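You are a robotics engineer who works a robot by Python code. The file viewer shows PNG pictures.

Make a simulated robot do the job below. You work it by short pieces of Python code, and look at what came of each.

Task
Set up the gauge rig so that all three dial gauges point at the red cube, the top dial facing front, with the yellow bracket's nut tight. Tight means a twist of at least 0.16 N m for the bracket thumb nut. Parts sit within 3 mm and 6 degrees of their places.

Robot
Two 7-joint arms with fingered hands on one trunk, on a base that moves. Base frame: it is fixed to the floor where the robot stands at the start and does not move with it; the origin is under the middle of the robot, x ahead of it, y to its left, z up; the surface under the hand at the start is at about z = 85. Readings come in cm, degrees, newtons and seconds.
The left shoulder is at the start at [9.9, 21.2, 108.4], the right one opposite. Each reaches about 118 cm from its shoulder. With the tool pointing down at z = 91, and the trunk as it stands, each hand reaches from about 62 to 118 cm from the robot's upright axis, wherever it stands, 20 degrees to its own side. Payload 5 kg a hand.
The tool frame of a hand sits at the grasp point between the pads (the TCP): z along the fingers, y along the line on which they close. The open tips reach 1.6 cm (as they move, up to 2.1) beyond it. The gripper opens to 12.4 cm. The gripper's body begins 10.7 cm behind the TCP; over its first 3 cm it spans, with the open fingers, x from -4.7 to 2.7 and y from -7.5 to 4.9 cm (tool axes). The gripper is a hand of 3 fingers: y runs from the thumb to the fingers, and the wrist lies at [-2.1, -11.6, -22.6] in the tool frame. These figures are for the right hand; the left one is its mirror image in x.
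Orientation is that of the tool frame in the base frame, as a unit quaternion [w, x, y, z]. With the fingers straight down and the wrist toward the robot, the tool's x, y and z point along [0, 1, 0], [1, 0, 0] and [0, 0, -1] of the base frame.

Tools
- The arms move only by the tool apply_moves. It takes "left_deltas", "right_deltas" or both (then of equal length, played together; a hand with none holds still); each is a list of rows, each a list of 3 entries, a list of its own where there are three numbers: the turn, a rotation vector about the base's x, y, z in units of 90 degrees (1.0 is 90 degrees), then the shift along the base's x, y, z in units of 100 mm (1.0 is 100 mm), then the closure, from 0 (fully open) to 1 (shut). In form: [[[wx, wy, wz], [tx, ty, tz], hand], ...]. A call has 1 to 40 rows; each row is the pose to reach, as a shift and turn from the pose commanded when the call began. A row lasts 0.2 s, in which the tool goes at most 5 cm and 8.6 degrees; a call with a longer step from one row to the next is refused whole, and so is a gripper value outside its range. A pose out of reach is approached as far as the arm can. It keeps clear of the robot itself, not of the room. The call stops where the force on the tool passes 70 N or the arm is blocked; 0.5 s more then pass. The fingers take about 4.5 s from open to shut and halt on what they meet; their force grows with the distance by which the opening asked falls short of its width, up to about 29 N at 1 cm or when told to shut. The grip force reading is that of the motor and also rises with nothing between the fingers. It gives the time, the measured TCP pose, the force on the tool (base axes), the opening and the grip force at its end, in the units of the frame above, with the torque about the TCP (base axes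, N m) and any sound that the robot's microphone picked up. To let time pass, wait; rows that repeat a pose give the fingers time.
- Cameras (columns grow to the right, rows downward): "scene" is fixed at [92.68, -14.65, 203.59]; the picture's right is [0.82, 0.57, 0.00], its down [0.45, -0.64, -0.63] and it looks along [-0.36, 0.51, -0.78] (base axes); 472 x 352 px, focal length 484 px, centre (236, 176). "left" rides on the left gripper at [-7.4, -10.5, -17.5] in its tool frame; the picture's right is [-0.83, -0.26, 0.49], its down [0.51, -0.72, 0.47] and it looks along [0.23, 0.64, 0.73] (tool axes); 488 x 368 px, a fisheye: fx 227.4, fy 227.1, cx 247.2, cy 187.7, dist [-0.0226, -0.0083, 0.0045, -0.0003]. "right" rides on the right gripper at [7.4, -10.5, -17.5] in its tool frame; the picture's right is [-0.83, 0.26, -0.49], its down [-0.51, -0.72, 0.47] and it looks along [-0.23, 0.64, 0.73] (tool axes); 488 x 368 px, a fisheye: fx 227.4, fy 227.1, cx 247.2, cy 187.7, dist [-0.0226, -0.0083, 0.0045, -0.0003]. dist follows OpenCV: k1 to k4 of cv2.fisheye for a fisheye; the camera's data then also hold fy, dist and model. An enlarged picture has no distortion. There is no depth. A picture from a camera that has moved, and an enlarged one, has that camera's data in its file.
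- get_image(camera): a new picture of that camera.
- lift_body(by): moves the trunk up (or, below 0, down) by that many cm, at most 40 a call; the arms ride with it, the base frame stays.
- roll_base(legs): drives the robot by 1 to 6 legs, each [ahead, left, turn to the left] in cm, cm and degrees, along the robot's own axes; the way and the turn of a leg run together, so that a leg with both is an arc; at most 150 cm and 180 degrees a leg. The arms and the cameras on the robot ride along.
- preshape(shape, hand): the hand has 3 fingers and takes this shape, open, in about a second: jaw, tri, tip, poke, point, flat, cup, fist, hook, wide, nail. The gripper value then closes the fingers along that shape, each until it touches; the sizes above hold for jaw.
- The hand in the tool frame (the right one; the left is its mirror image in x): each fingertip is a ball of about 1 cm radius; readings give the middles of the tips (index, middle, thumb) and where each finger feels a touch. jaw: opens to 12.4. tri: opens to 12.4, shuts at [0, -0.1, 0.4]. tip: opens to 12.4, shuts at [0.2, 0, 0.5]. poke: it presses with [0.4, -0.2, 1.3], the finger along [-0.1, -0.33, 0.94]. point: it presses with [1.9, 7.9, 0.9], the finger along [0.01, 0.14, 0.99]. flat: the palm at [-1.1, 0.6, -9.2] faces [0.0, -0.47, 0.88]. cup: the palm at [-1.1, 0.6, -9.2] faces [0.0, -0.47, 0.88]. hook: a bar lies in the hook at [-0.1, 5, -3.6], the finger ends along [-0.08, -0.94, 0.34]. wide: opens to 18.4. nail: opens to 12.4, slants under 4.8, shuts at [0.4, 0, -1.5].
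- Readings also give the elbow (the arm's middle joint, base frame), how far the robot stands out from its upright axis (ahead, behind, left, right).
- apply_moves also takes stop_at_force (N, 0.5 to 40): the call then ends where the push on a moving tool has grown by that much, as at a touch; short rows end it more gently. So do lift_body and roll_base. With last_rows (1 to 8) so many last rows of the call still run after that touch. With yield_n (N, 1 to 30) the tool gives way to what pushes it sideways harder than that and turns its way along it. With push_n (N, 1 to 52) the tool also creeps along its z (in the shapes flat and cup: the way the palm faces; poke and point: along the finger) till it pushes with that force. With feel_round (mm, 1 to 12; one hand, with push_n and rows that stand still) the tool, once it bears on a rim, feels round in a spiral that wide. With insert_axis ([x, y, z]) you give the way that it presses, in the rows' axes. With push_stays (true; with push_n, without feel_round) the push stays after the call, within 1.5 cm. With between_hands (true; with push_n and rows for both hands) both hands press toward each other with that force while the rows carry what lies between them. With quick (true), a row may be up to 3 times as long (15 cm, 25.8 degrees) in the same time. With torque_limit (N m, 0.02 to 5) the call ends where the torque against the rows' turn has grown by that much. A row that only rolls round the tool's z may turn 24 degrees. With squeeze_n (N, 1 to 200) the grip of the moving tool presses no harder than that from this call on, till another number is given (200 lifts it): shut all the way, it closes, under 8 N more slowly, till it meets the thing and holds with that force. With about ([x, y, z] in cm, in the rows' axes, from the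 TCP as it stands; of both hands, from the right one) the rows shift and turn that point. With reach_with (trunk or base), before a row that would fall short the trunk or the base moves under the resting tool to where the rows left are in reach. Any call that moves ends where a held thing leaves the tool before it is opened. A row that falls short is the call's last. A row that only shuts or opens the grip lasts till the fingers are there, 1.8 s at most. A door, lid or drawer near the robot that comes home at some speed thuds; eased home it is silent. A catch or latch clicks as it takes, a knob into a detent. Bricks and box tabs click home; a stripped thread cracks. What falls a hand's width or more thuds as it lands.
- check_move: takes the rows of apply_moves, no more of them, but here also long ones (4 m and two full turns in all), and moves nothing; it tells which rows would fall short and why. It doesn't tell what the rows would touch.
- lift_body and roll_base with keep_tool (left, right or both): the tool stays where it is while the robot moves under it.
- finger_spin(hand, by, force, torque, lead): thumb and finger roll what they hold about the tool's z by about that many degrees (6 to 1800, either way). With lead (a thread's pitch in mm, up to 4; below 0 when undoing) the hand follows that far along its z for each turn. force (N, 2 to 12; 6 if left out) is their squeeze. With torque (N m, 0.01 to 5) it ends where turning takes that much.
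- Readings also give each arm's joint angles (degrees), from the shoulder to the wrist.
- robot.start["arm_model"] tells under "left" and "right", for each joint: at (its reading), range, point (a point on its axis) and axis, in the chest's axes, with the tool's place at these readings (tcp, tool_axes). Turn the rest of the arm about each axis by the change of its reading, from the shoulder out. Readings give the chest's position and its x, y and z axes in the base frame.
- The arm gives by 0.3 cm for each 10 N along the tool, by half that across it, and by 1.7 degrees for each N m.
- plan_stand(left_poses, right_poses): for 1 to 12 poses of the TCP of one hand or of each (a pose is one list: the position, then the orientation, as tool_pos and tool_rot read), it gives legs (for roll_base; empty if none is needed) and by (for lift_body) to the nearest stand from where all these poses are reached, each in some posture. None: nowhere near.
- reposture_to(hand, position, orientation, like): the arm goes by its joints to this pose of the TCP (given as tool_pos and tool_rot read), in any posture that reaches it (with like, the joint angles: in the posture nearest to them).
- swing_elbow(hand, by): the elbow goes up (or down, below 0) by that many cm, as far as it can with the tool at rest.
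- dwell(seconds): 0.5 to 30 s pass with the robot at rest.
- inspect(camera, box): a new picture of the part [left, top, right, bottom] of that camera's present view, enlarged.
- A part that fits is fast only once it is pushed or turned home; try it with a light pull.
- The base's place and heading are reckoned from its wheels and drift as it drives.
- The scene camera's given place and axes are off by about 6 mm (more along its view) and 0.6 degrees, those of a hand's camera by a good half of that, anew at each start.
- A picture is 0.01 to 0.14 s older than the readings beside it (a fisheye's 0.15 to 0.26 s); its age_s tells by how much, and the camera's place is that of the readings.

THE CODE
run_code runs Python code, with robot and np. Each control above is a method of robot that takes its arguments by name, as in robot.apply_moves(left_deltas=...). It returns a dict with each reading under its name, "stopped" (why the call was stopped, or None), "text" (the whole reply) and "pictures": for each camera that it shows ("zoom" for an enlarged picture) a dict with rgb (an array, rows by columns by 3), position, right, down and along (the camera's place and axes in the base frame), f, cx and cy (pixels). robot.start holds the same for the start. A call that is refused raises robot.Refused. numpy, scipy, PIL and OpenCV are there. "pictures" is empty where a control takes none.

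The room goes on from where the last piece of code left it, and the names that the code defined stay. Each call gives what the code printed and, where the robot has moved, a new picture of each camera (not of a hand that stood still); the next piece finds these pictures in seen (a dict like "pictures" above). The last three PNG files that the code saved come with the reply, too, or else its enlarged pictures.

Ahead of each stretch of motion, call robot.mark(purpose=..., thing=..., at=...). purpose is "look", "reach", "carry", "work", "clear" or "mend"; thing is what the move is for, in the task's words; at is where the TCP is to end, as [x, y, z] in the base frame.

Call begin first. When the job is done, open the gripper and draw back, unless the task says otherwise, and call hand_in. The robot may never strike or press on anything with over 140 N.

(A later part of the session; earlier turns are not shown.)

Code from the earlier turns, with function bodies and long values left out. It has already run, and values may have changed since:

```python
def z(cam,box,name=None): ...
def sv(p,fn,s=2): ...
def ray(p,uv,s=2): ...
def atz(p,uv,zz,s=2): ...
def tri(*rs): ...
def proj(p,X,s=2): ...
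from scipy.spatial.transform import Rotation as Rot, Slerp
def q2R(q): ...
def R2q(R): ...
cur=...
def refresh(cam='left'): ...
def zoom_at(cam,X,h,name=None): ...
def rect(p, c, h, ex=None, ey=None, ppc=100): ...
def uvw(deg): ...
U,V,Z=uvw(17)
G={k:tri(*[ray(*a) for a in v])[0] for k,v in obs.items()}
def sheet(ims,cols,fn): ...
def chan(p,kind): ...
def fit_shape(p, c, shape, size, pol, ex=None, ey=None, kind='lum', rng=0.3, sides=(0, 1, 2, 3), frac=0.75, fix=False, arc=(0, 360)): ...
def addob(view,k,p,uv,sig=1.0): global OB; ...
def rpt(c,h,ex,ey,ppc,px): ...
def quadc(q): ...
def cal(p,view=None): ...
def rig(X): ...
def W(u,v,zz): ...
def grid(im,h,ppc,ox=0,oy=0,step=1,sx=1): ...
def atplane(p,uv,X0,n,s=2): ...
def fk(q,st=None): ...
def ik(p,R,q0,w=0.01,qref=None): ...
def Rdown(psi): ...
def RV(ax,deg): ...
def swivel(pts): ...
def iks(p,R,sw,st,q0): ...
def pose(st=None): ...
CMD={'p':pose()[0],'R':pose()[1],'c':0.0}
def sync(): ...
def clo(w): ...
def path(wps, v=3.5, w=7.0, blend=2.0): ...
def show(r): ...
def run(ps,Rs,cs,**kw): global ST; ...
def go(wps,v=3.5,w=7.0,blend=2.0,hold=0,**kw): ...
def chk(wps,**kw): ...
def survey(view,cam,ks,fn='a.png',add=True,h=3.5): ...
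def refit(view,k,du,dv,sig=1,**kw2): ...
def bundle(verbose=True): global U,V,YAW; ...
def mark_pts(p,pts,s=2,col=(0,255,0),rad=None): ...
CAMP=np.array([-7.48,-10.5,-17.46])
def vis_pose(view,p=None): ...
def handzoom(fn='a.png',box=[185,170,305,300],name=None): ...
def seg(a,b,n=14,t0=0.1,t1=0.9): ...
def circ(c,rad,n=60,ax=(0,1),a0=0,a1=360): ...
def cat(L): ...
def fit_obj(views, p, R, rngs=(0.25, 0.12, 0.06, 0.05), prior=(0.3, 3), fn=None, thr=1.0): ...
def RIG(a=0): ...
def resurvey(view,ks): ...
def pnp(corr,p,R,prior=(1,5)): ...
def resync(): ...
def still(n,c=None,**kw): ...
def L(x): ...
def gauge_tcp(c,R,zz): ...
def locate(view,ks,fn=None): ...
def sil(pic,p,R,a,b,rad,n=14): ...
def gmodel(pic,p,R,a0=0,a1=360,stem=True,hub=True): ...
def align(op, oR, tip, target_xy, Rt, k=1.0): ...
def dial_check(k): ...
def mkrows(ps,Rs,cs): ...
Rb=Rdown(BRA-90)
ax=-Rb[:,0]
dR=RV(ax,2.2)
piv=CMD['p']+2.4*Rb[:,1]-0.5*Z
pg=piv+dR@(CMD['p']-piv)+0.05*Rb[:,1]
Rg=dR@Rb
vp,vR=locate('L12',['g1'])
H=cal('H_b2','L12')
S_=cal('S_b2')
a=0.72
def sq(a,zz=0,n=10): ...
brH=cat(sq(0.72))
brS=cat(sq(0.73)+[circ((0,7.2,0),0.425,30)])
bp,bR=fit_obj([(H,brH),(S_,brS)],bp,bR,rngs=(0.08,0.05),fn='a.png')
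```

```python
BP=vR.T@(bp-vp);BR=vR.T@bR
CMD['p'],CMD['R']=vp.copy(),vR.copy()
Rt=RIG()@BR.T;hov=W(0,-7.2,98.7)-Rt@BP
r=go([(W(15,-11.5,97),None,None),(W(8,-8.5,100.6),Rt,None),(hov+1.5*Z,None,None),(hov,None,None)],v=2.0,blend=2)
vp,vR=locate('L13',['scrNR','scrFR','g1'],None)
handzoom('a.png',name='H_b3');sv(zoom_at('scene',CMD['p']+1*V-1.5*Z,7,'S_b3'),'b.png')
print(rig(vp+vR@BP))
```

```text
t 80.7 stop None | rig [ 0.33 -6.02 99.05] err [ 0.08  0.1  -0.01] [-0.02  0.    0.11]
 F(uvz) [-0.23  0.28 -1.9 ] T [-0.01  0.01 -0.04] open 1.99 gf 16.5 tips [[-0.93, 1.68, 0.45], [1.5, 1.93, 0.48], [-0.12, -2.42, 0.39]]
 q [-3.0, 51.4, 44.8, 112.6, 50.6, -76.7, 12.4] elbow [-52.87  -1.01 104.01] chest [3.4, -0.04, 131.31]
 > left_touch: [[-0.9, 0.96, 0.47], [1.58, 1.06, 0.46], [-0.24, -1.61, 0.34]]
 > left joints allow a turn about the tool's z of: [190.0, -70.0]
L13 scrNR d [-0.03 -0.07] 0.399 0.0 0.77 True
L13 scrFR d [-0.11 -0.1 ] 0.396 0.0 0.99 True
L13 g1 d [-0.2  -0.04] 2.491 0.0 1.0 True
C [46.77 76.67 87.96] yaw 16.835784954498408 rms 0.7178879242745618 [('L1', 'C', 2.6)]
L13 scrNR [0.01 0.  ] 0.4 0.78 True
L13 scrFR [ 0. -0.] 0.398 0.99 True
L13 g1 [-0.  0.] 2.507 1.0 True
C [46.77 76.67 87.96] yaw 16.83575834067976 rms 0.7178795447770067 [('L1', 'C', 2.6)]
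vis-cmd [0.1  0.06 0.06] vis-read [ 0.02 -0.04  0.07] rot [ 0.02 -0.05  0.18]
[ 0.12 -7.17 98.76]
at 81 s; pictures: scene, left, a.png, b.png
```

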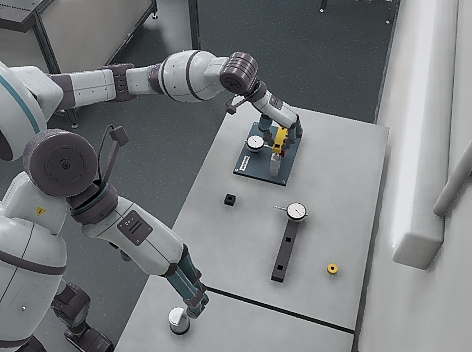

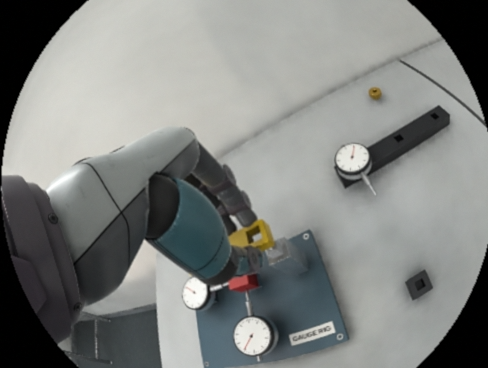

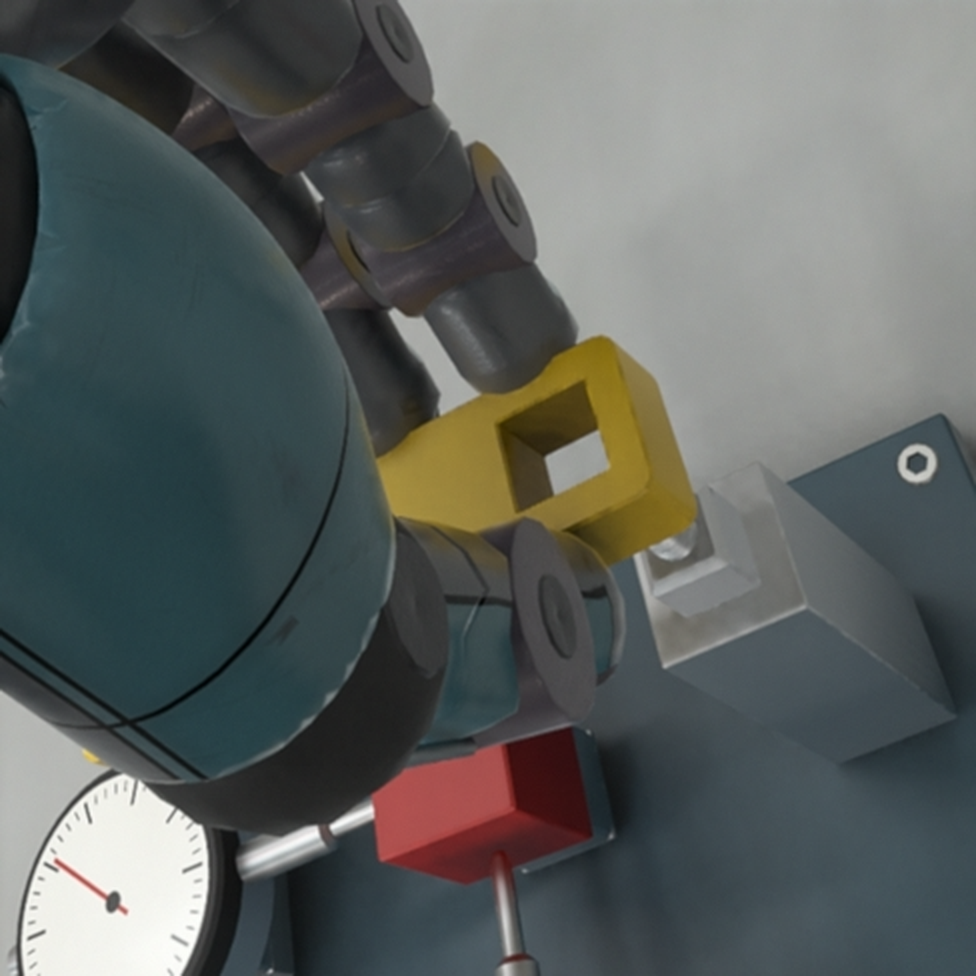

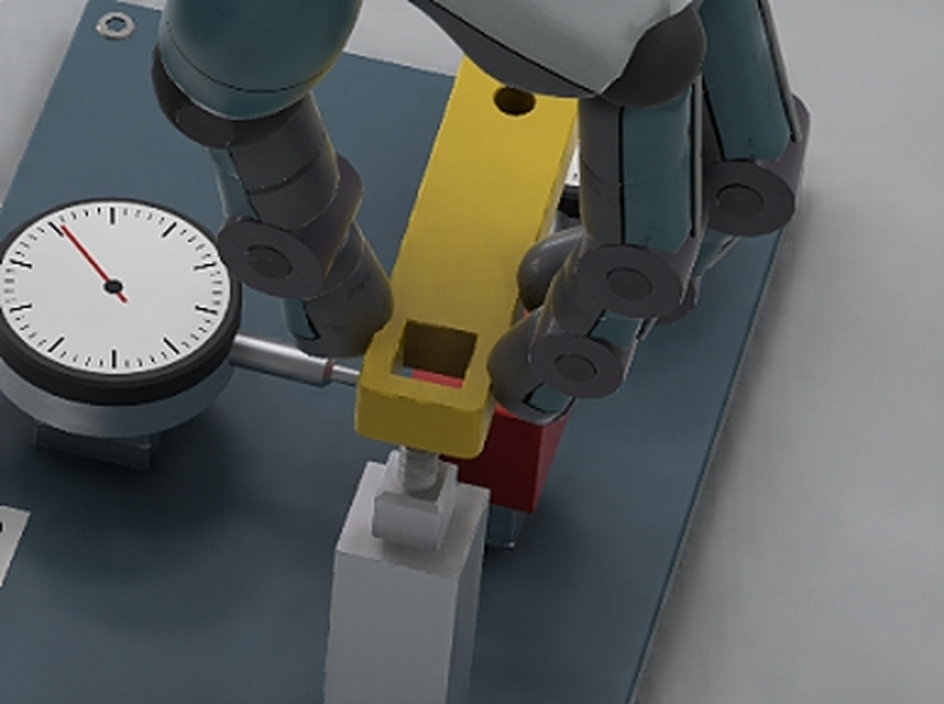

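```python
H=cal('H_b3','L13');S_=cal('S_b3');a=0.72
bp,bR=pnp([(H,(a,-a,0),(585,380)),(H,(a,a,0),(496,424)),(H,(-a,a,0),(515,514)),(H,(-a,-a,0),(609,469)),
 (S_,(-a,a,0),(405,320)),(S_,(a,a,0),(477,335)),(S_,(a,-a,0),(460,389)),(S_,(-a,-a,0),(390,373)),(S_,(0,7.2,0),(514.5,101))],vp+vR@BP,vR@BR,(1,3))
bp,bR=fit_obj([(H,brH),(S_,brS)],bp,bR,rngs=(0.08,0.05),fn='a.png')
print('turn',np.stack([U,V,Z])@np.degrees(Rot.from_matrix(bR@RIG().T).as_rotvec()),'in hand',vR.T@(bp-vp),'bottom',rig(bp-1.4*bR[:,2]))
for uv in [(665,668),(807,608),(759,463)]: print(rig(atz(H,uv,93.65)))
```

```text
pnp [ 0.11 -7.2  98.75] [0.26 0.93 1.36] [-0.4  0.3  1.5  0.5  2.3 -0.   0.2  0.   1.2 -0.8  0.4 -0.4  0.7 -1.4  0.3 -1.3  0.4 -0.5]
fit rig [ 0.12 -7.21 98.76] turn(uvz) [-0.05 -1.18  0.14] inl 0.75 sd [0.   0.01 0.01 0.19 0.52 0.06]
turn [ 0.2  -0.3   1.68] in hand [-1.14 -0.31  0.32] bottom [ 0.13 -7.21 97.36]
[-1.29 -5.97 93.65]
[-1.29 -8.48 93.65]
[ 1.24 -8.49 93.65]
at 81 s; pictures: a.png
```

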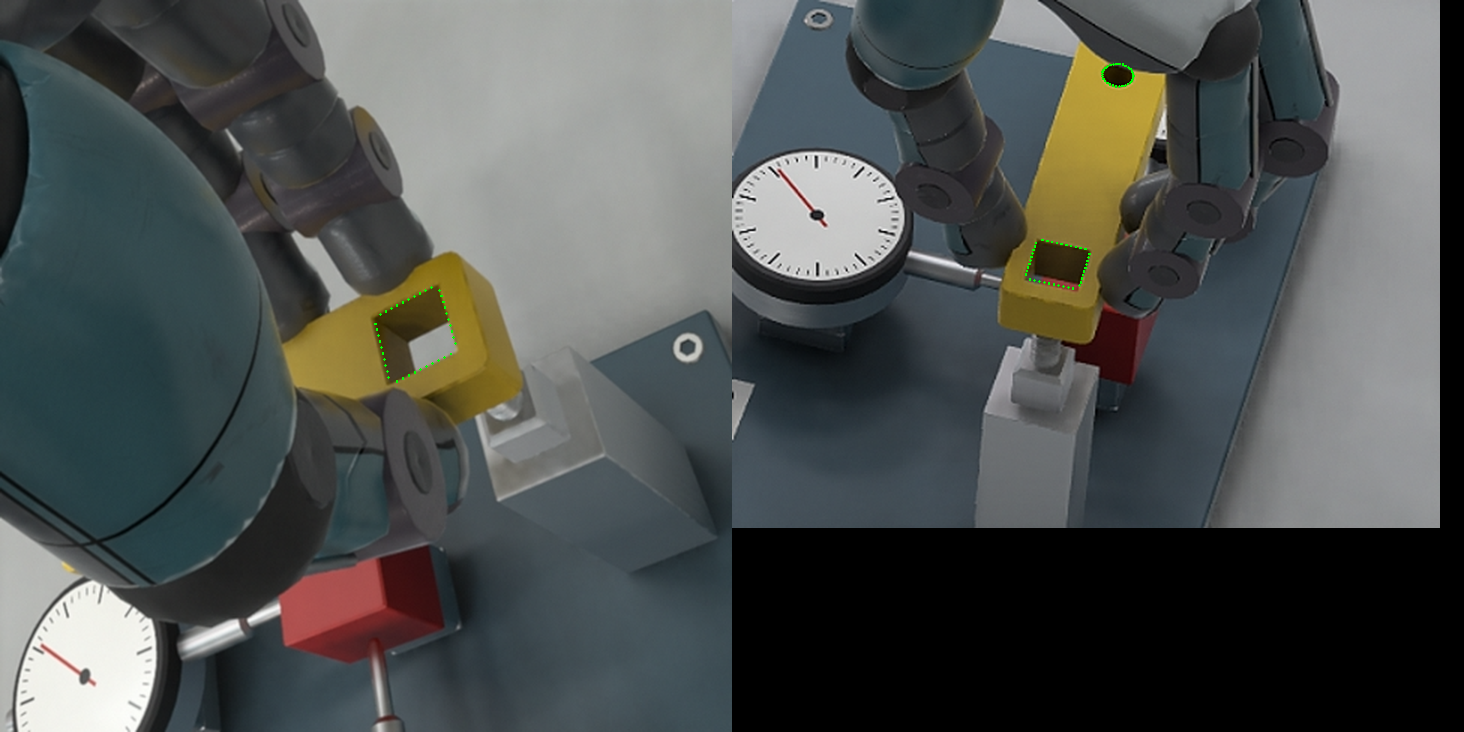

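```python
CMD['p'],CMD['R']=vp.copy(),vR.copy()
p1,R1=align(bp,bR,(0,0,-1.4),G['stud']-0.01*U,RIG(),0.5);print(p1-CMD['p'])
drop=bp[2]-95.05;z0=pose()[0][2]
r=go([(p1-0.5*Z,R1,None),(p1-(drop+0.1)*Z,None,None)],v=0.3,blend=1,stop_at_force=5)
print('planned',drop,'went',z0-pose()[0][2])
if r['stopped']: resync()
handzoom('a.png',name='H_b4');sv(zoom_at('scene',W(0,-5,95),7,'S_b4'),'b.png')
```

```text
[-0.1  -0.03 -0.  ]
t 84.3 stop stopped in row 14 (left hand): the force on the tool changed by as much as was asked; the commanded pose now lies on the row's line, as far along as the tool got | rig [ 0.33 -6.19 95.31] err [ 0.13 -0.09  0.  ] [-0.03 -0.06 -0.05]
 F(uvz) [ 2.1  -0.32  0.9 ] T [-0.05  0.    0.03] open 1.97 gf 16.2 tips [[-0.93, 1.68, 0.45], [1.5, 1.93, 0.48], [-0.08, -2.35, 0.41]]
 q [-3.7, 49.4, 42.9, 111.1, 50.2, -73.2, 9.5] elbow [-54.01  -2.07 102.75] chest [3.39, -0.06, 131.3]
 > left_touch: [[-0.88, 1.07, 0.49], [1.6, 1.16, 0.31], [-0.1, -1.56, 0.43]]
 > left joints allow a turn about the tool's z of: [190.0, -80.0]
 > stopped in row 14 (left hand): the force on the tool changed by as much as was asked; the commanded pose now lies on the row's line, as far along as the tool got
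planned 3.7062272803206042 went 3.739999999999995
at 84 s; pictures: scene, left, a.png, b.png
```

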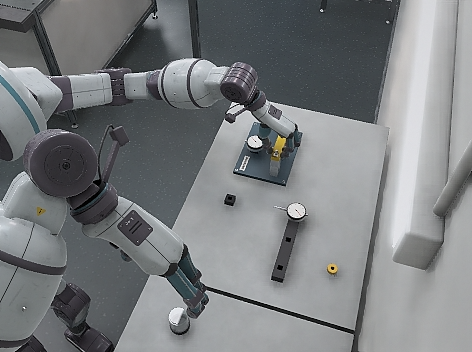

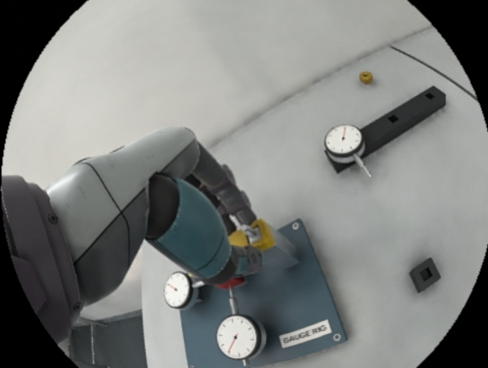

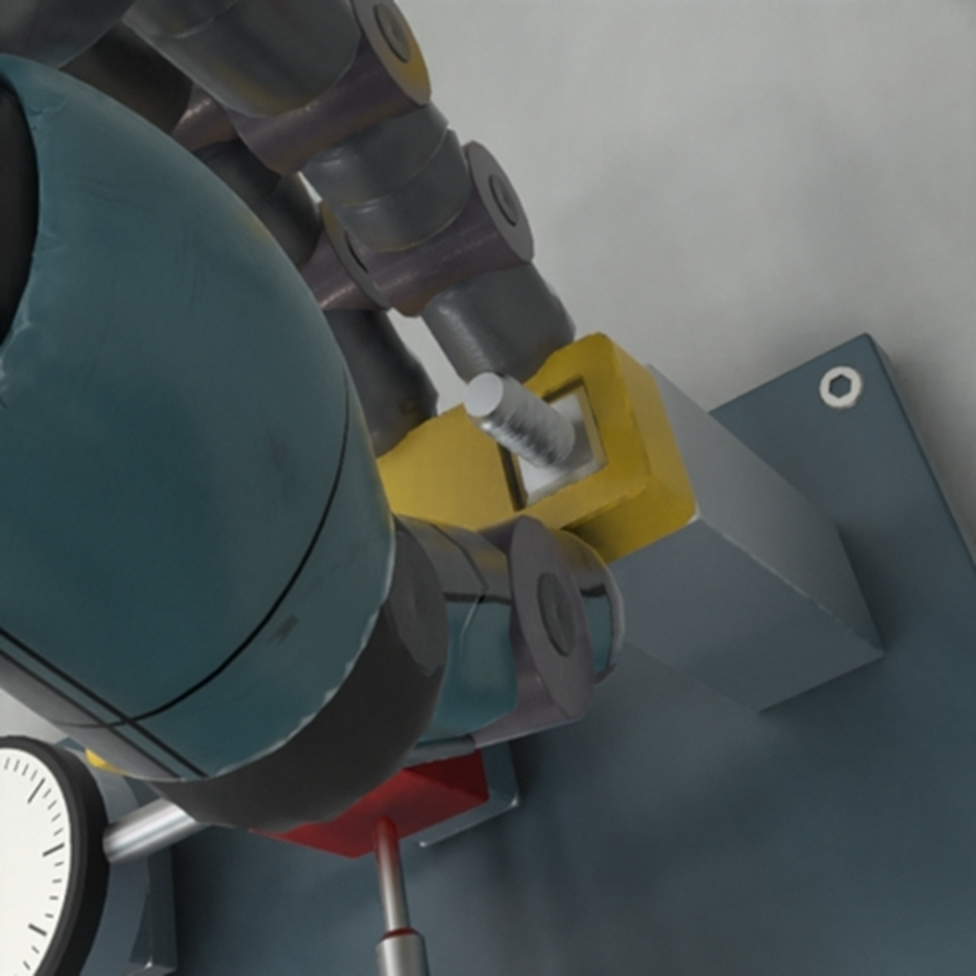

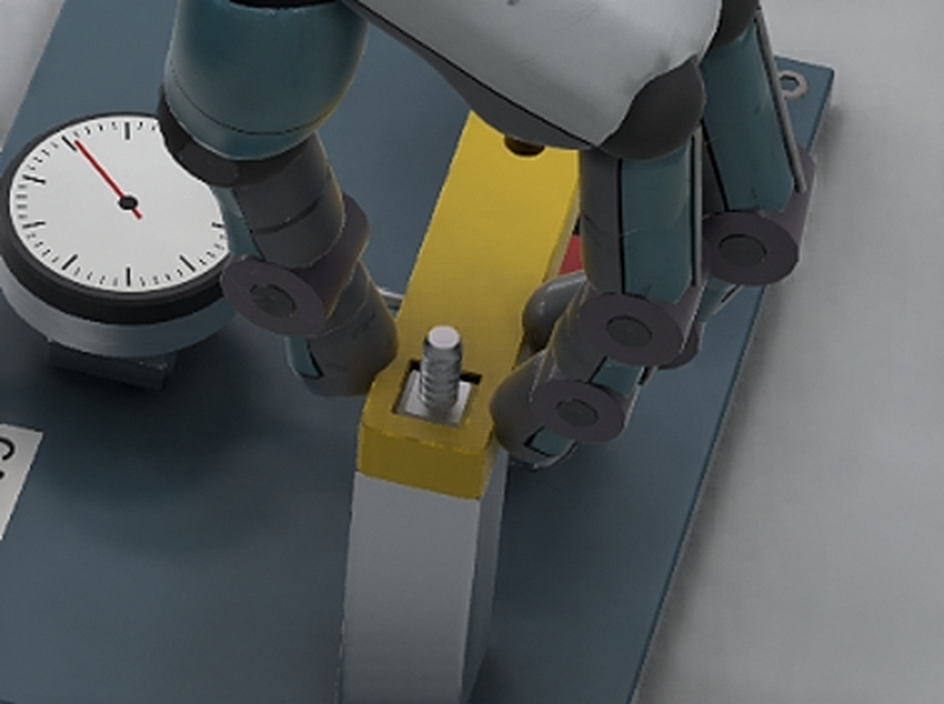

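```python
robot.mark(purpose='clear',thing='yellow bracket',at=L(W(4,-12,102)))
r=still(1,clo(4.0))
r=go([(CMD['p']+5*Z,None,clo(5)),(W(4,-12,102),Rdown(0),None)],v=2.5)
nt=np.r_[G['nut'][:2],G['nut'][2]-0.05]+0.2*V
robot.mark(purpose='reach',thing='bracket thumb nut',at=L(nt))
r=robot.preshape(shape='tip',hand='left');ST=r;show(r)
sv(zoom_at('scene',W(0,-3,94),7,'S_b5'),'b.png')
```

```text
t 85.8 stop None | rig [ 0.3  -6.18 95.29] err [ 0.09 -0.09 -0.02] [-0.03 -0.06 -0.05]
 F(uvz) [0.35 0.1  0.6 ] T [-0.05  0.01 -0.01] open 4.05 gf 0.1 tips [[-0.88, 2.94, 0.5], [1.57, 3.03, 0.44], [-0.03, -3.1, 0.38]]
 q [-3.7, 49.4, 43.0, 111.2, 50.1, -73.2, 9.5] elbow [-54.01  -2.07 102.75] chest [3.38, -0.06, 131.31]
 > left_mean force: [0.56, -0.12, 0.53]
 > left joints allow a turn about the tool's z of: [190.0, -80.0]
t 87.6 stop None | rig [  3.82 -11.95 101.99] err [-0.19 -0.   -0.01] [-0.12  0.23 -0.  ]
 F(uvz) [-0.4 -0.3  0.7] T [-0.02 -0.01  0.04] open 4.89 gf 0.0 tips [[-0.92, 3.53, 0.53], [1.57, 3.53, 0.5], [0.02, -3.56, 0.39]]
 q [3.6, 59.0, 36.1, 111.7, 54.9, -79.2, 17.5] elbow [-47.41   0.35 107.88] chest [3.38, -0.06, 131.31]
 > left joints allow a turn about the tool's z of: [190.0, -90.0]
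t 88.5 stop None | rig [  3.81 -11.93 101.98] err [-0.2   0.01 -0.02] [-0.18  0.14 -0.  ]
 F(uvz) [-0.24  0.59  0.  ] T [-0.03  0.01  0.  ] open 11.73 gf 0.0 tips [[0.11, 6.97, 0.39], [1.3, -0.42, -5.14], [0.01, -7.2, 0.19]]
 q [3.5, 58.9, 36.2, 111.7, 54.9, -79.1, 17.5] elbow [-47.55   0.59 107.84] chest [3.37, -0.06, 131.31]
at 89 s; pictures: scene, left, b.png
```

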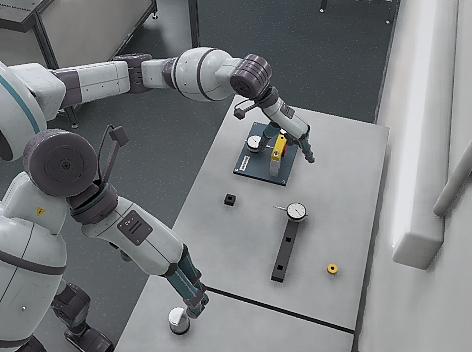

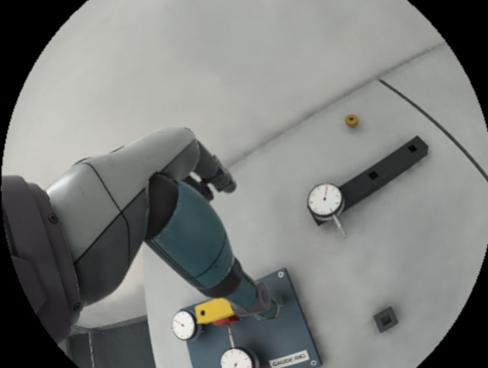

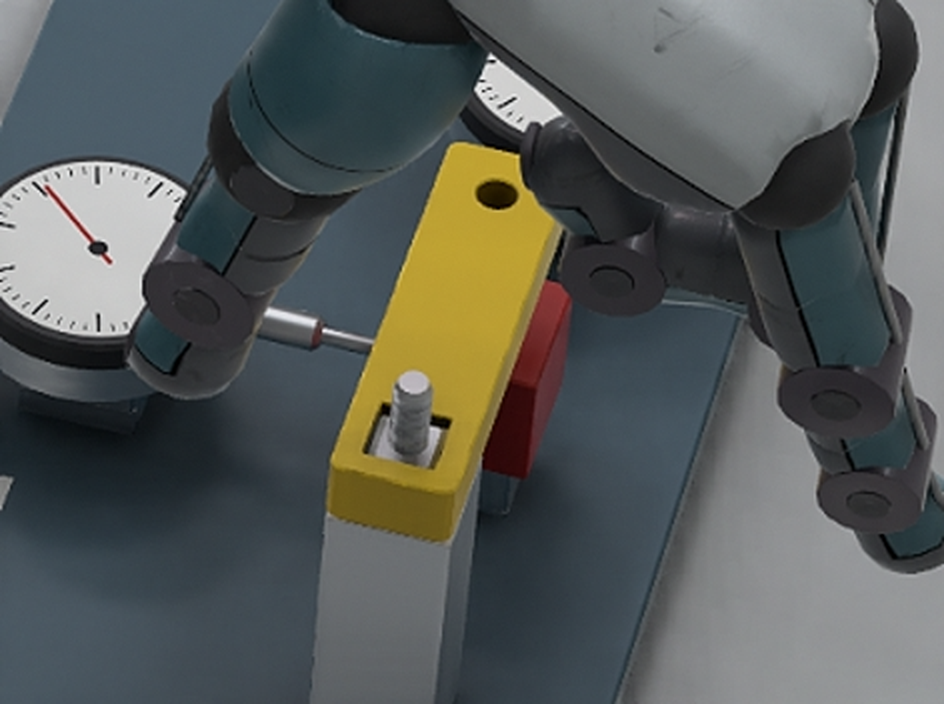

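```python
CMD['c']=0.0
nt=np.r_[G['nut'][:2],G['nut'][2]-0.05]+0.05*V
wp=[(W(18,-29,98),None,0.45),(nt+7*Z,None,0.6),(nt+3.3*Z,None,0.64)]
r=go(wp)
vp=None
survey('L14','left',['g1','nut'],'b.png')
handzoom('a.png',name='H_n0')
```

```text
t 95.2 stop None | rig [ 23.44 -34.57  90.1 ] err [ 0.03 -0.    0.07] [-0.18  0.14 -0.  ]
 F(uvz) [ 0.13 -0.25 -0.8 ] T [-0.   -0.04 -0.01] open 4.41 gf 0.0 tips [[-0.04, 2.96, 0.51], [1.31, -0.31, -5.82], [0.03, -3.33, 0.36]]
 q [49.9, 46.8, -17.6, 89.4, 34.0, -73.0, 29.0] elbow [-27.34 -13.88 102.63] chest [3.37, -0.06, 131.31]
 > left joints allow a turn about the tool's z of: [140.0, -80.0]
at 95 s; pictures: scene, left, b.png, a.png
```

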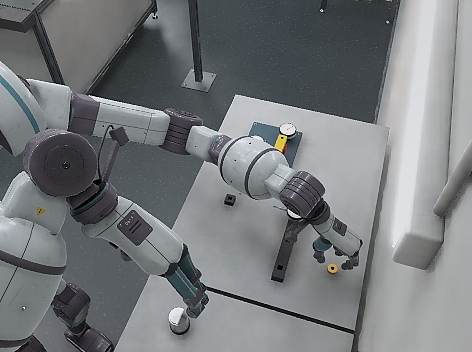

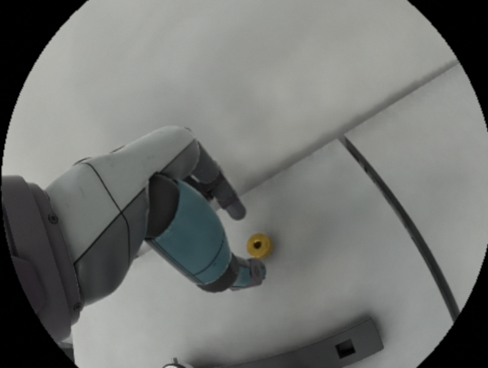

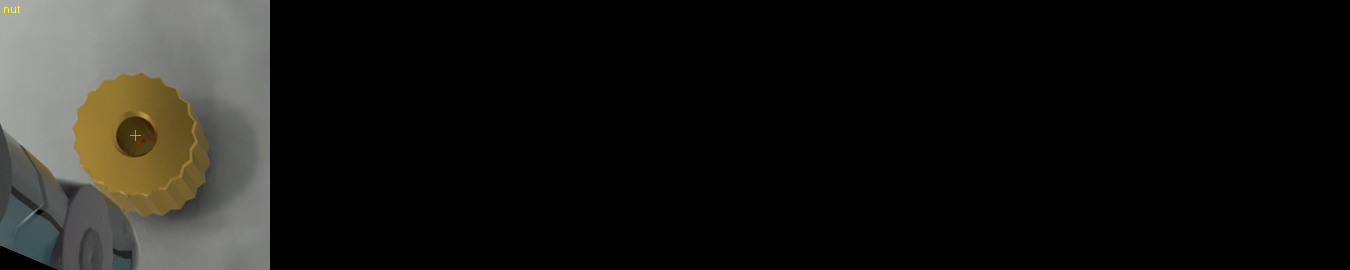

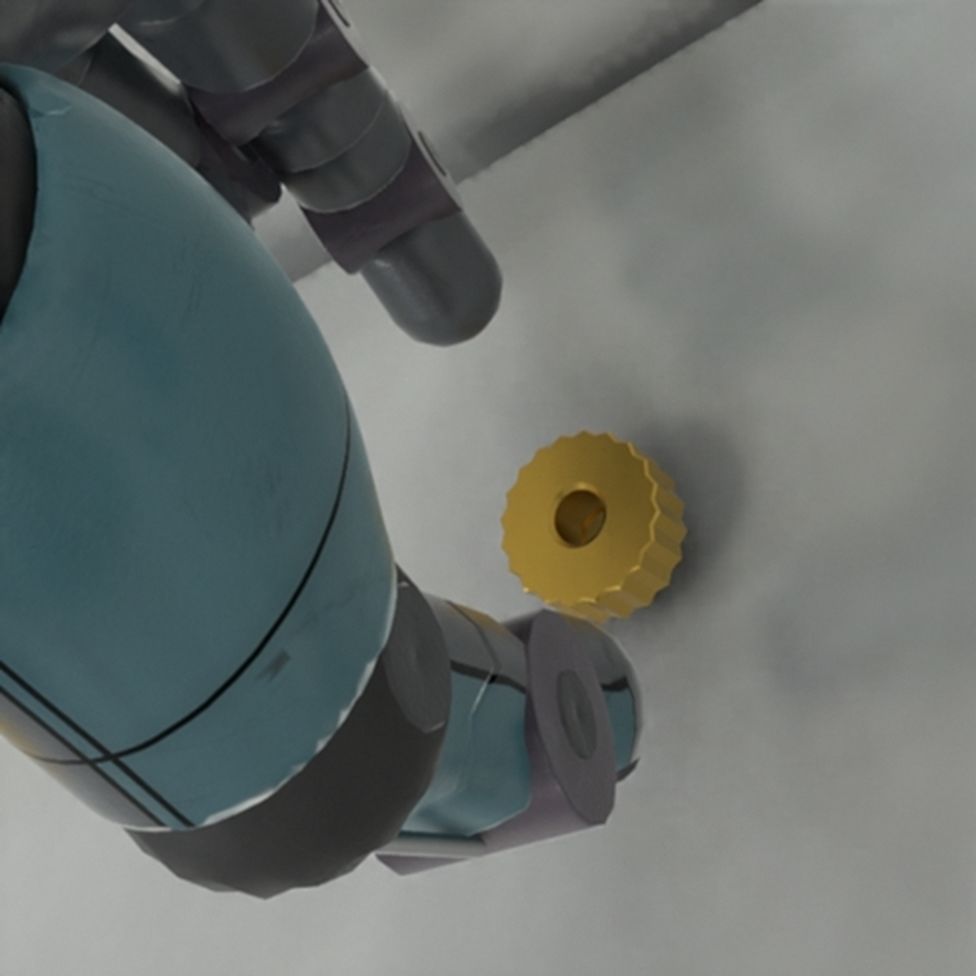

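```python
pc=cur['left']['position']-pose()[1]@CAMP;print(rig(pc),rig(pose()[0]),rig(CMD['p']),rig(G['nut']))
CMD['p']=(pc+pose()[0]+CMD['p'])/3
nt=np.r_[G['nut'][:2],86.75]+0.06*V+0.08*U
r=go([(nt,Rdown(0),0.68)],v=0.9,blend=1.5,stop_at_force=4)
if r['stopped']: resync();nt=CMD['p']+0.12*Z
r=run([nt]*3,[CMD['R']]*3,[0.73,1.0,1.0],squeeze_n=9)
handzoom('a.png',name='H_n1');sv(zoom_at('scene',CMD['p'],5,'S_n1'),'b.png')
```

```text
[ 23.35 -34.55  89.98] [ 23.44 -34.57  90.1 ] [ 23.42 -34.56  90.03] [ 23.42 -34.61  86.78]
t 97.2 stop None | rig [ 23.49 -34.56  86.69] err [-0.   -0.02 -0.06] [-0.09  0.07 -0.  ]
 F(uvz) [-0.53  0.68  1.  ] T [-0.01  0.   -0.01] open 4.02 gf 0.0 tips [[-0.04, 2.96, 0.51], [1.34, -0.36, -5.74], [0.0, -3.09, 0.38]]
 q [48.7, 46.2, -19.0, 87.4, 33.1, -69.6, 29.4] elbow [-27.71 -14.2  102.07] chest [3.35, -0.05, 131.32]
 > left joints allow a turn about the tool's z of: [130.0, -90.0]
t 99.3 stop None | rig [ 23.49 -34.55  86.72] err [-0.   -0.01 -0.03] [-0.18  0.14 -0.  ]
 F(uvz) [-0.89  0.16  0.7 ] T [-0.02 -0.01  0.01] open 2.18 gf 9.2 tips [[-0.16, 2.15, 0.42], [1.28, -0.38, -6.68], [-0.04, -2.21, 0.3]]
 q [48.7, 46.2, -18.9, 87.4, 33.1, -69.6, 29.4] elbow [-28.07 -14.46 102.5 ] chest [3.36, -0.06, 131.31]
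 > left_mean force: [-0.26, -0.06, -0.02]
 > left_touch: [[-0.16, 1.41, 0.54], -, [-0.06, -1.28, 0.46]]
 > left joints allow a turn about the tool's z of: [130.0, -90.0]
at 99 s; pictures: scene, left, a.png, b.png
```

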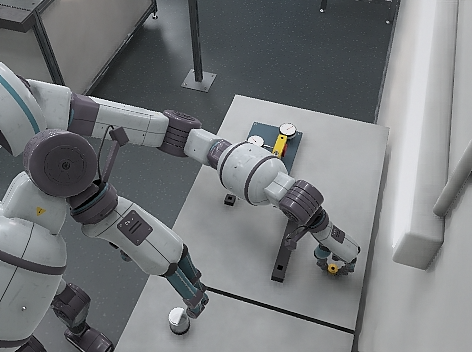

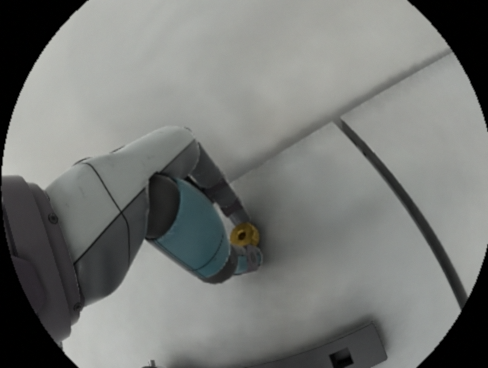

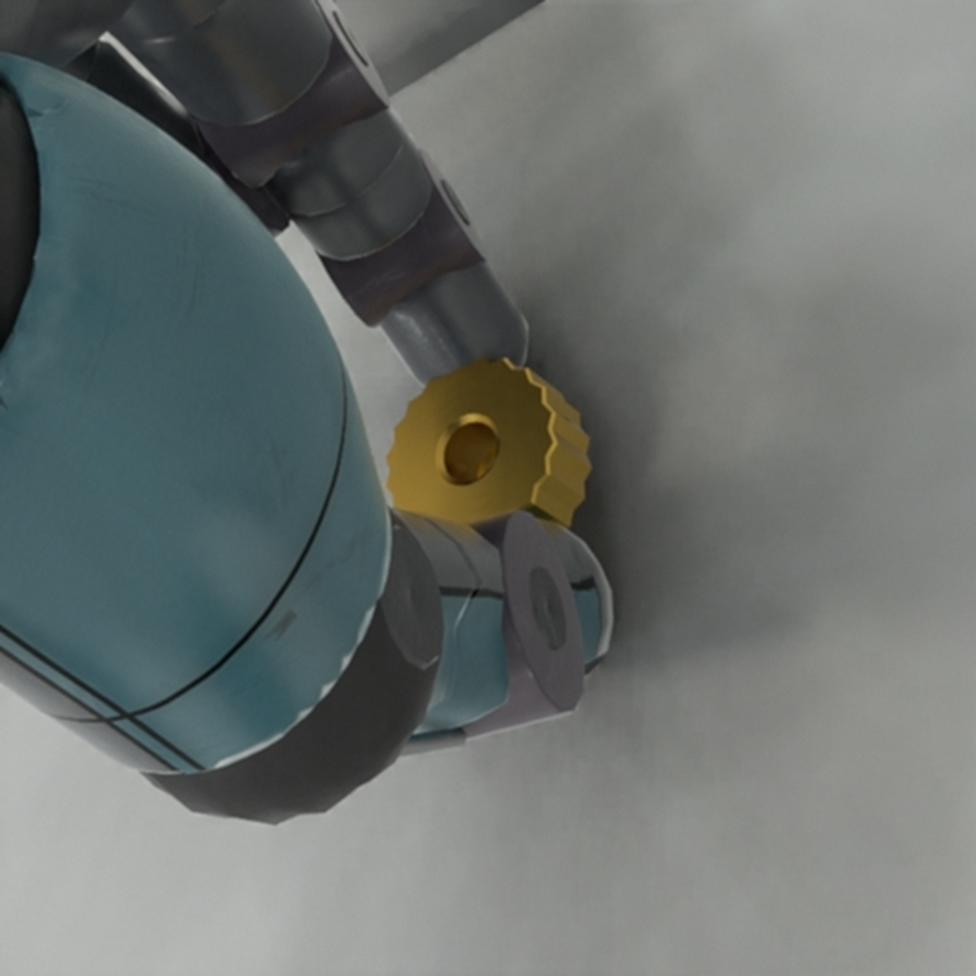

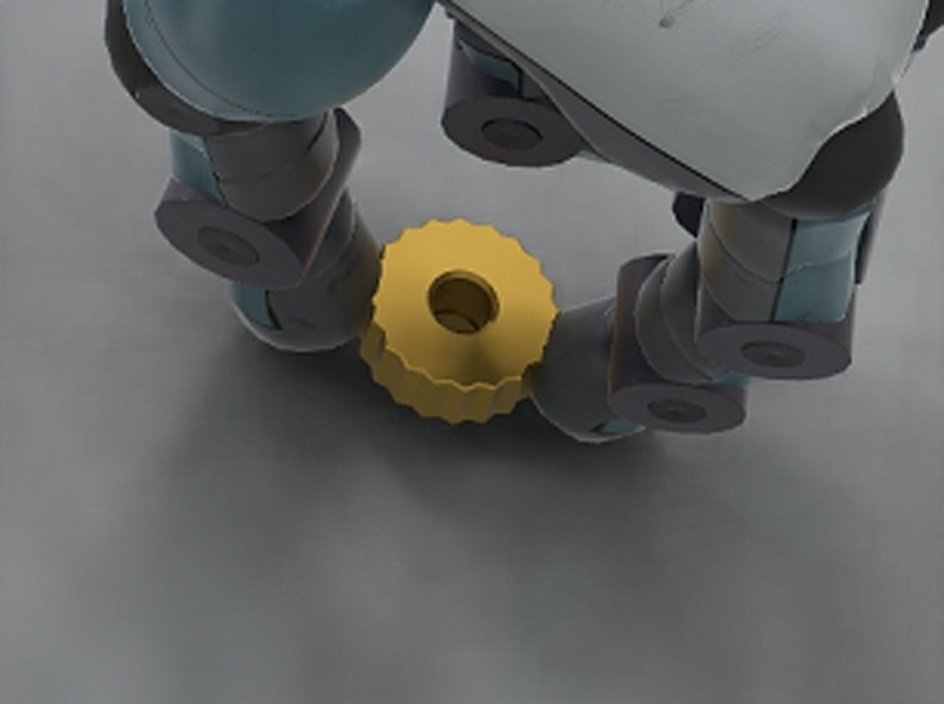

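```python
hov=W(0.0,-7.2+0.08,99.3)
robot.mark(purpose='carry',thing='bracket thumb nut',at=L(hov-1.4*Z))
r=go([(CMD['p']+3.5*Z,None,None),(W(14,-23,98),None,None),(W(3,-10,101.5),None,None),(hov+1.3*Z,None,None),(hov,None,None)],v=2.6,blend=2)
vp,vR=locate('L15',['scrNR','scrFR','g1'],None)
handzoom('a.png',name='H_n2');sv(zoom_at('scene',CMD['p']-1.5*Z,5,'S_n2'),'b.png')
```

```text
t 103.6 stop None | rig [-0.05 -7.21 99.43] err [-0.02 -0.1   0.13] [-0.18  0.14 -0.  ]
 F(uvz) [ 0.73 -0.01 -0.7 ] T [ 0.    0.   -0.02] open 2.19 gf 8.8 tips [[-0.16, 2.15, 0.42], [1.18, -0.27, -7.12], [-0.11, -2.2, 0.43]]
 q [-5.1, 54.3, 45.2, 111.6, 56.6, -76.8, 10.8] elbow [-52.55   0.27 106.12] chest [3.39, -0.05, 131.31]
 > left_touch: [[-0.13, 1.42, 0.47], -, [-0.23, -1.26, 0.39]]
 > left joints allow a turn about the tool's z of: [190.0, -100.0]
L15 scrNR d [ 0.03 -0.04] 0.412 0.0 0.91 True
L15 scrFR d [ 0.01 -0.03] 0.397 0.0 1.0 True
L15 g1 d [0.01 0.01] 2.503 0.0 1.0 True
C [46.77 76.67 87.96] yaw 16.834934425621075 rms 0.709211191415398 [('L1', 'C', 2.6)]
L15 scrNR [-0. -0.] 0.413 0.9 True
L15 scrFR [ 0.01 -0.01] 0.398 1.0 True
L15 g1 [0. 0.] 2.507 1.0 True
C [46.77 76.67 87.96] yaw 16.83502284898724 rms 0.7092862890941991 [('L1', 'C', 2.6)]
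vis-cmd [-0.04  0.11  0.04] vis-read [-0.02  0.22 -0.09] rot [-0.08 -0.   -0.05]
at 104 s; pictures: scene, left, a.png, b.png
```

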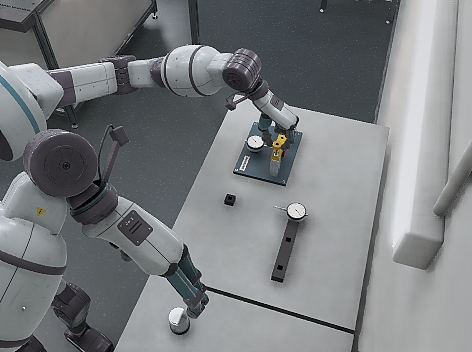

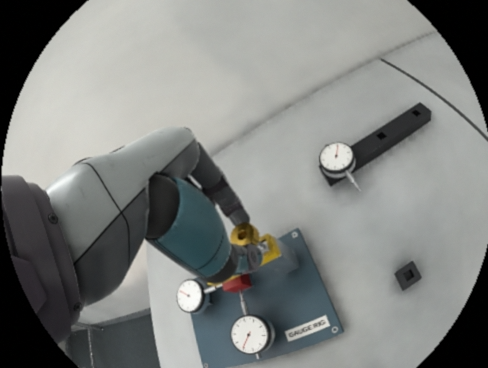

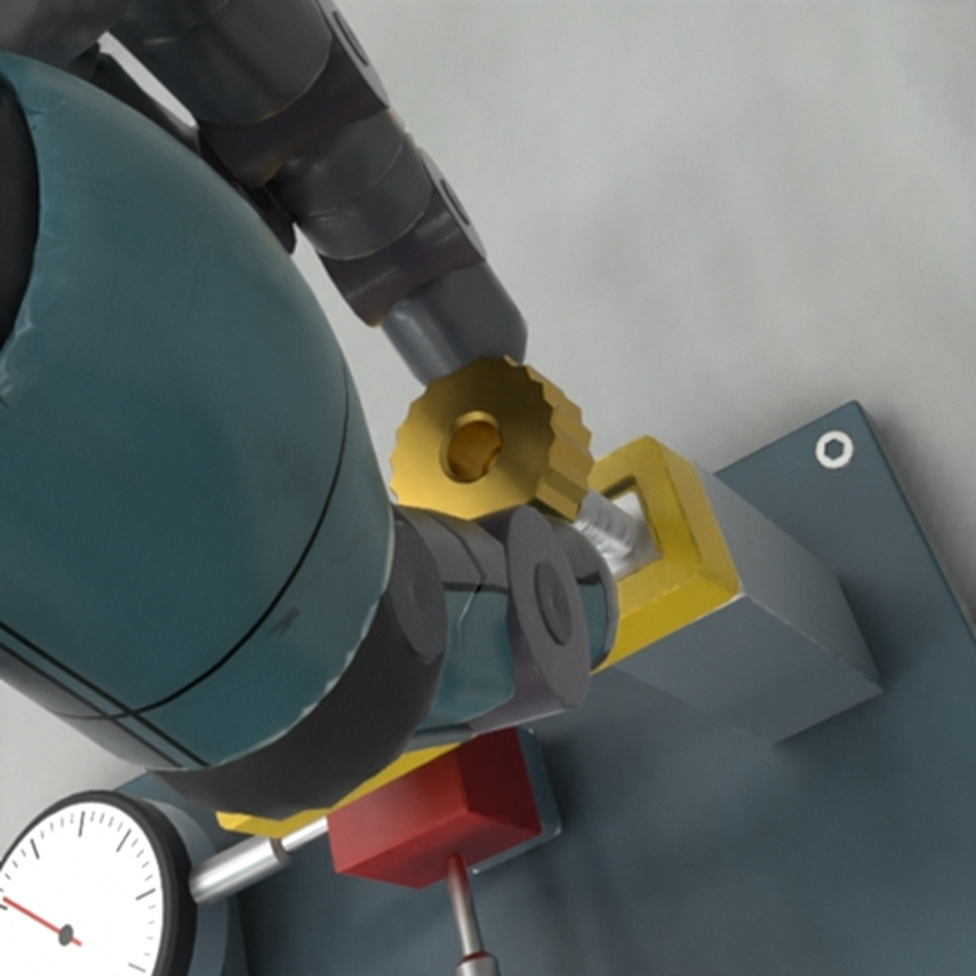

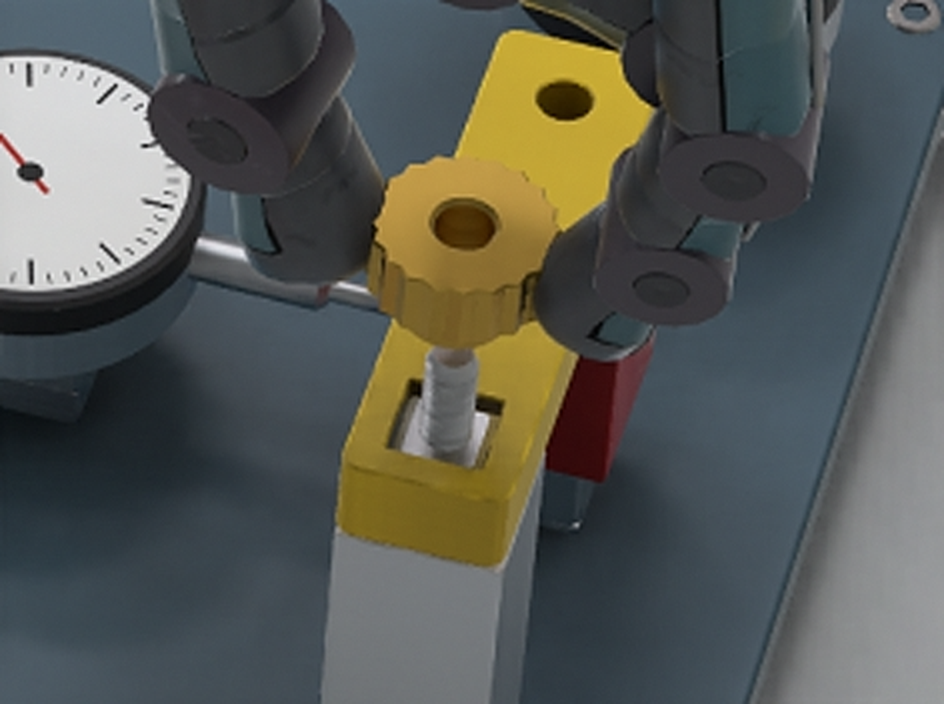

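```python
H=cal('H_n2','L15');S_=cal('S_n2')
X,e=tri(ray(H,(471.5,446)),ray(S_,(465,223)));print(rig(X),e,vR.T@(X-vp))
nH=cat([circ((0,0,0),0.52,40),circ((0,0,0),1.32,50,a0=-40,a1=110),circ((0,0,-1.0),1.32,20,a0=-130,a1=-60)])
nS=cat([circ((0,0,0),0.52,40),circ((0,0,0),1.32,50,a0=20,a1=170),circ((0,0,-1.0),1.32,30,a0=-160,a1=-30)])
np_,nR=fit_obj([(H,nH),(S_,nS)],X,RIG(),rngs=(0.1,0.07),prior=(0.05,2),fn='a.png')
print('bottom',rig(np_-1.8*nR[:,2]))
sheet([grid(rect(H,X,2,-V,U,120),2,120,step=0.45),grid(rect(S_,X,2,-V,U,120),2,120,step=0.45),grid(rect(cal('H_n1'),G['nut'],2,-V,U,120),2,120,step=0.45)],3,'b.png')
```

```text
[-0.02 -7.18 99.53] [0.01, 0.01] [-0.18 -0.01 -0.19]
fit rig [-0.02 -7.17 99.5 ] turn(uvz) [-0.58  0.84  0.12] inl 0.63 sd [0.   0.01 0.01 0.35 0.45 2.01]
bottom [-0.05 -7.19 97.7 ]
at 104 s; pictures: a.png, b.png
```

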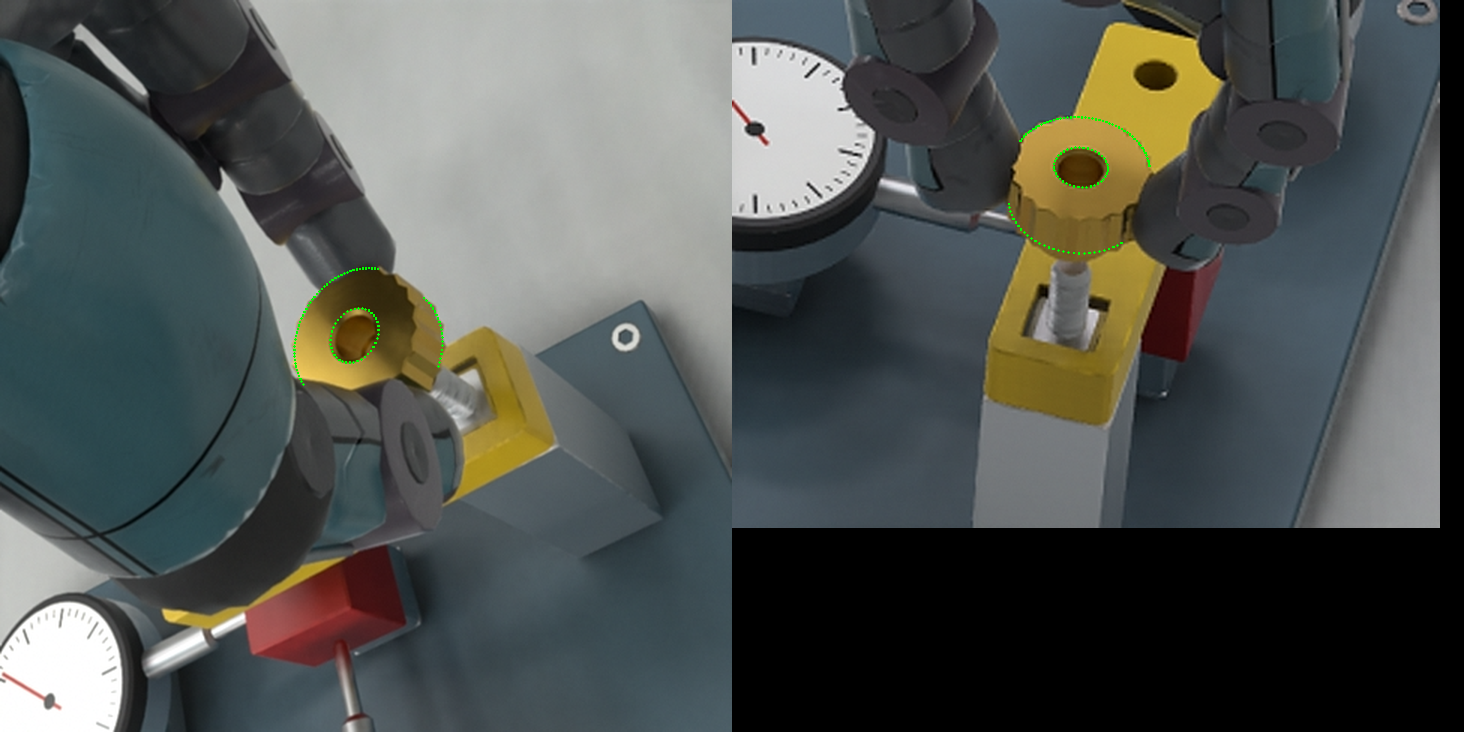

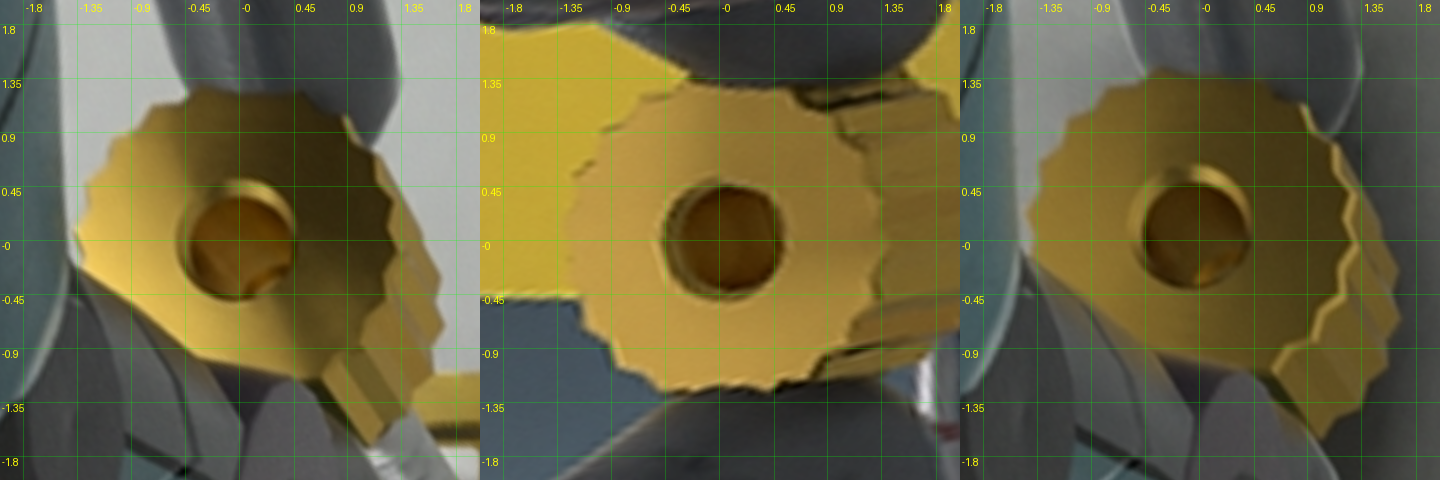

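```python
CMD['p'],CMD['R']=vp.copy(),vR.copy()
p1=CMD['p']+0.035*U-0.02*V;z0=pose()[0][2];zv0=vp[2]
r=go([(p1-0.4*Z,None,None),(p1-2.6*Z,None,None)],v=0.2,blend=1,stop_at_force=3)
print('went',z0-pose()[0][2])
if r['stopped']: resync()
handzoom('a.png',name='H_n3');sv(zoom_at('scene',W(0,-7.2,97),4.5,'S_n3'),'b.png')
```

```text
t 106.9 stop stopped in row 14 (left hand): the force on the tool changed by as much as was asked; the commanded pose now lies on the row's line, as far along as the tool got | rig [ 0.07 -7.02 97.18] err [0.04 0.01 0.44] [ 0.01 -0.09  0.04]
 F(uvz) [0.73 1.03 1.  ] T [-0.01 -0.01  0.04] open 2.49 gf 8.8 tips [[-0.25, 1.95, 0.45], [1.18, -0.27, -7.12], [-0.1, -2.3, 0.28]]
 q [-5.2, 53.2, 43.6, 110.9, 55.3, -74.9, 10.3] elbow [-53.41   0.   105.29] chest [3.38, -0.05, 131.31]
 > left_touch: [[-0.21, 1.27, 0.5], -, [-0.17, -1.32, 0.29]]
 > left joints allow a turn about the tool's z of: [190.0, -110.0]
 > stopped in row 14 (left hand): the force on the tool changed by as much as was asked; the commanded pose now lies on the row's line, as far along as the tool got
went 2.25
at 107 s; pictures: scene, left, a.png, b.png
```

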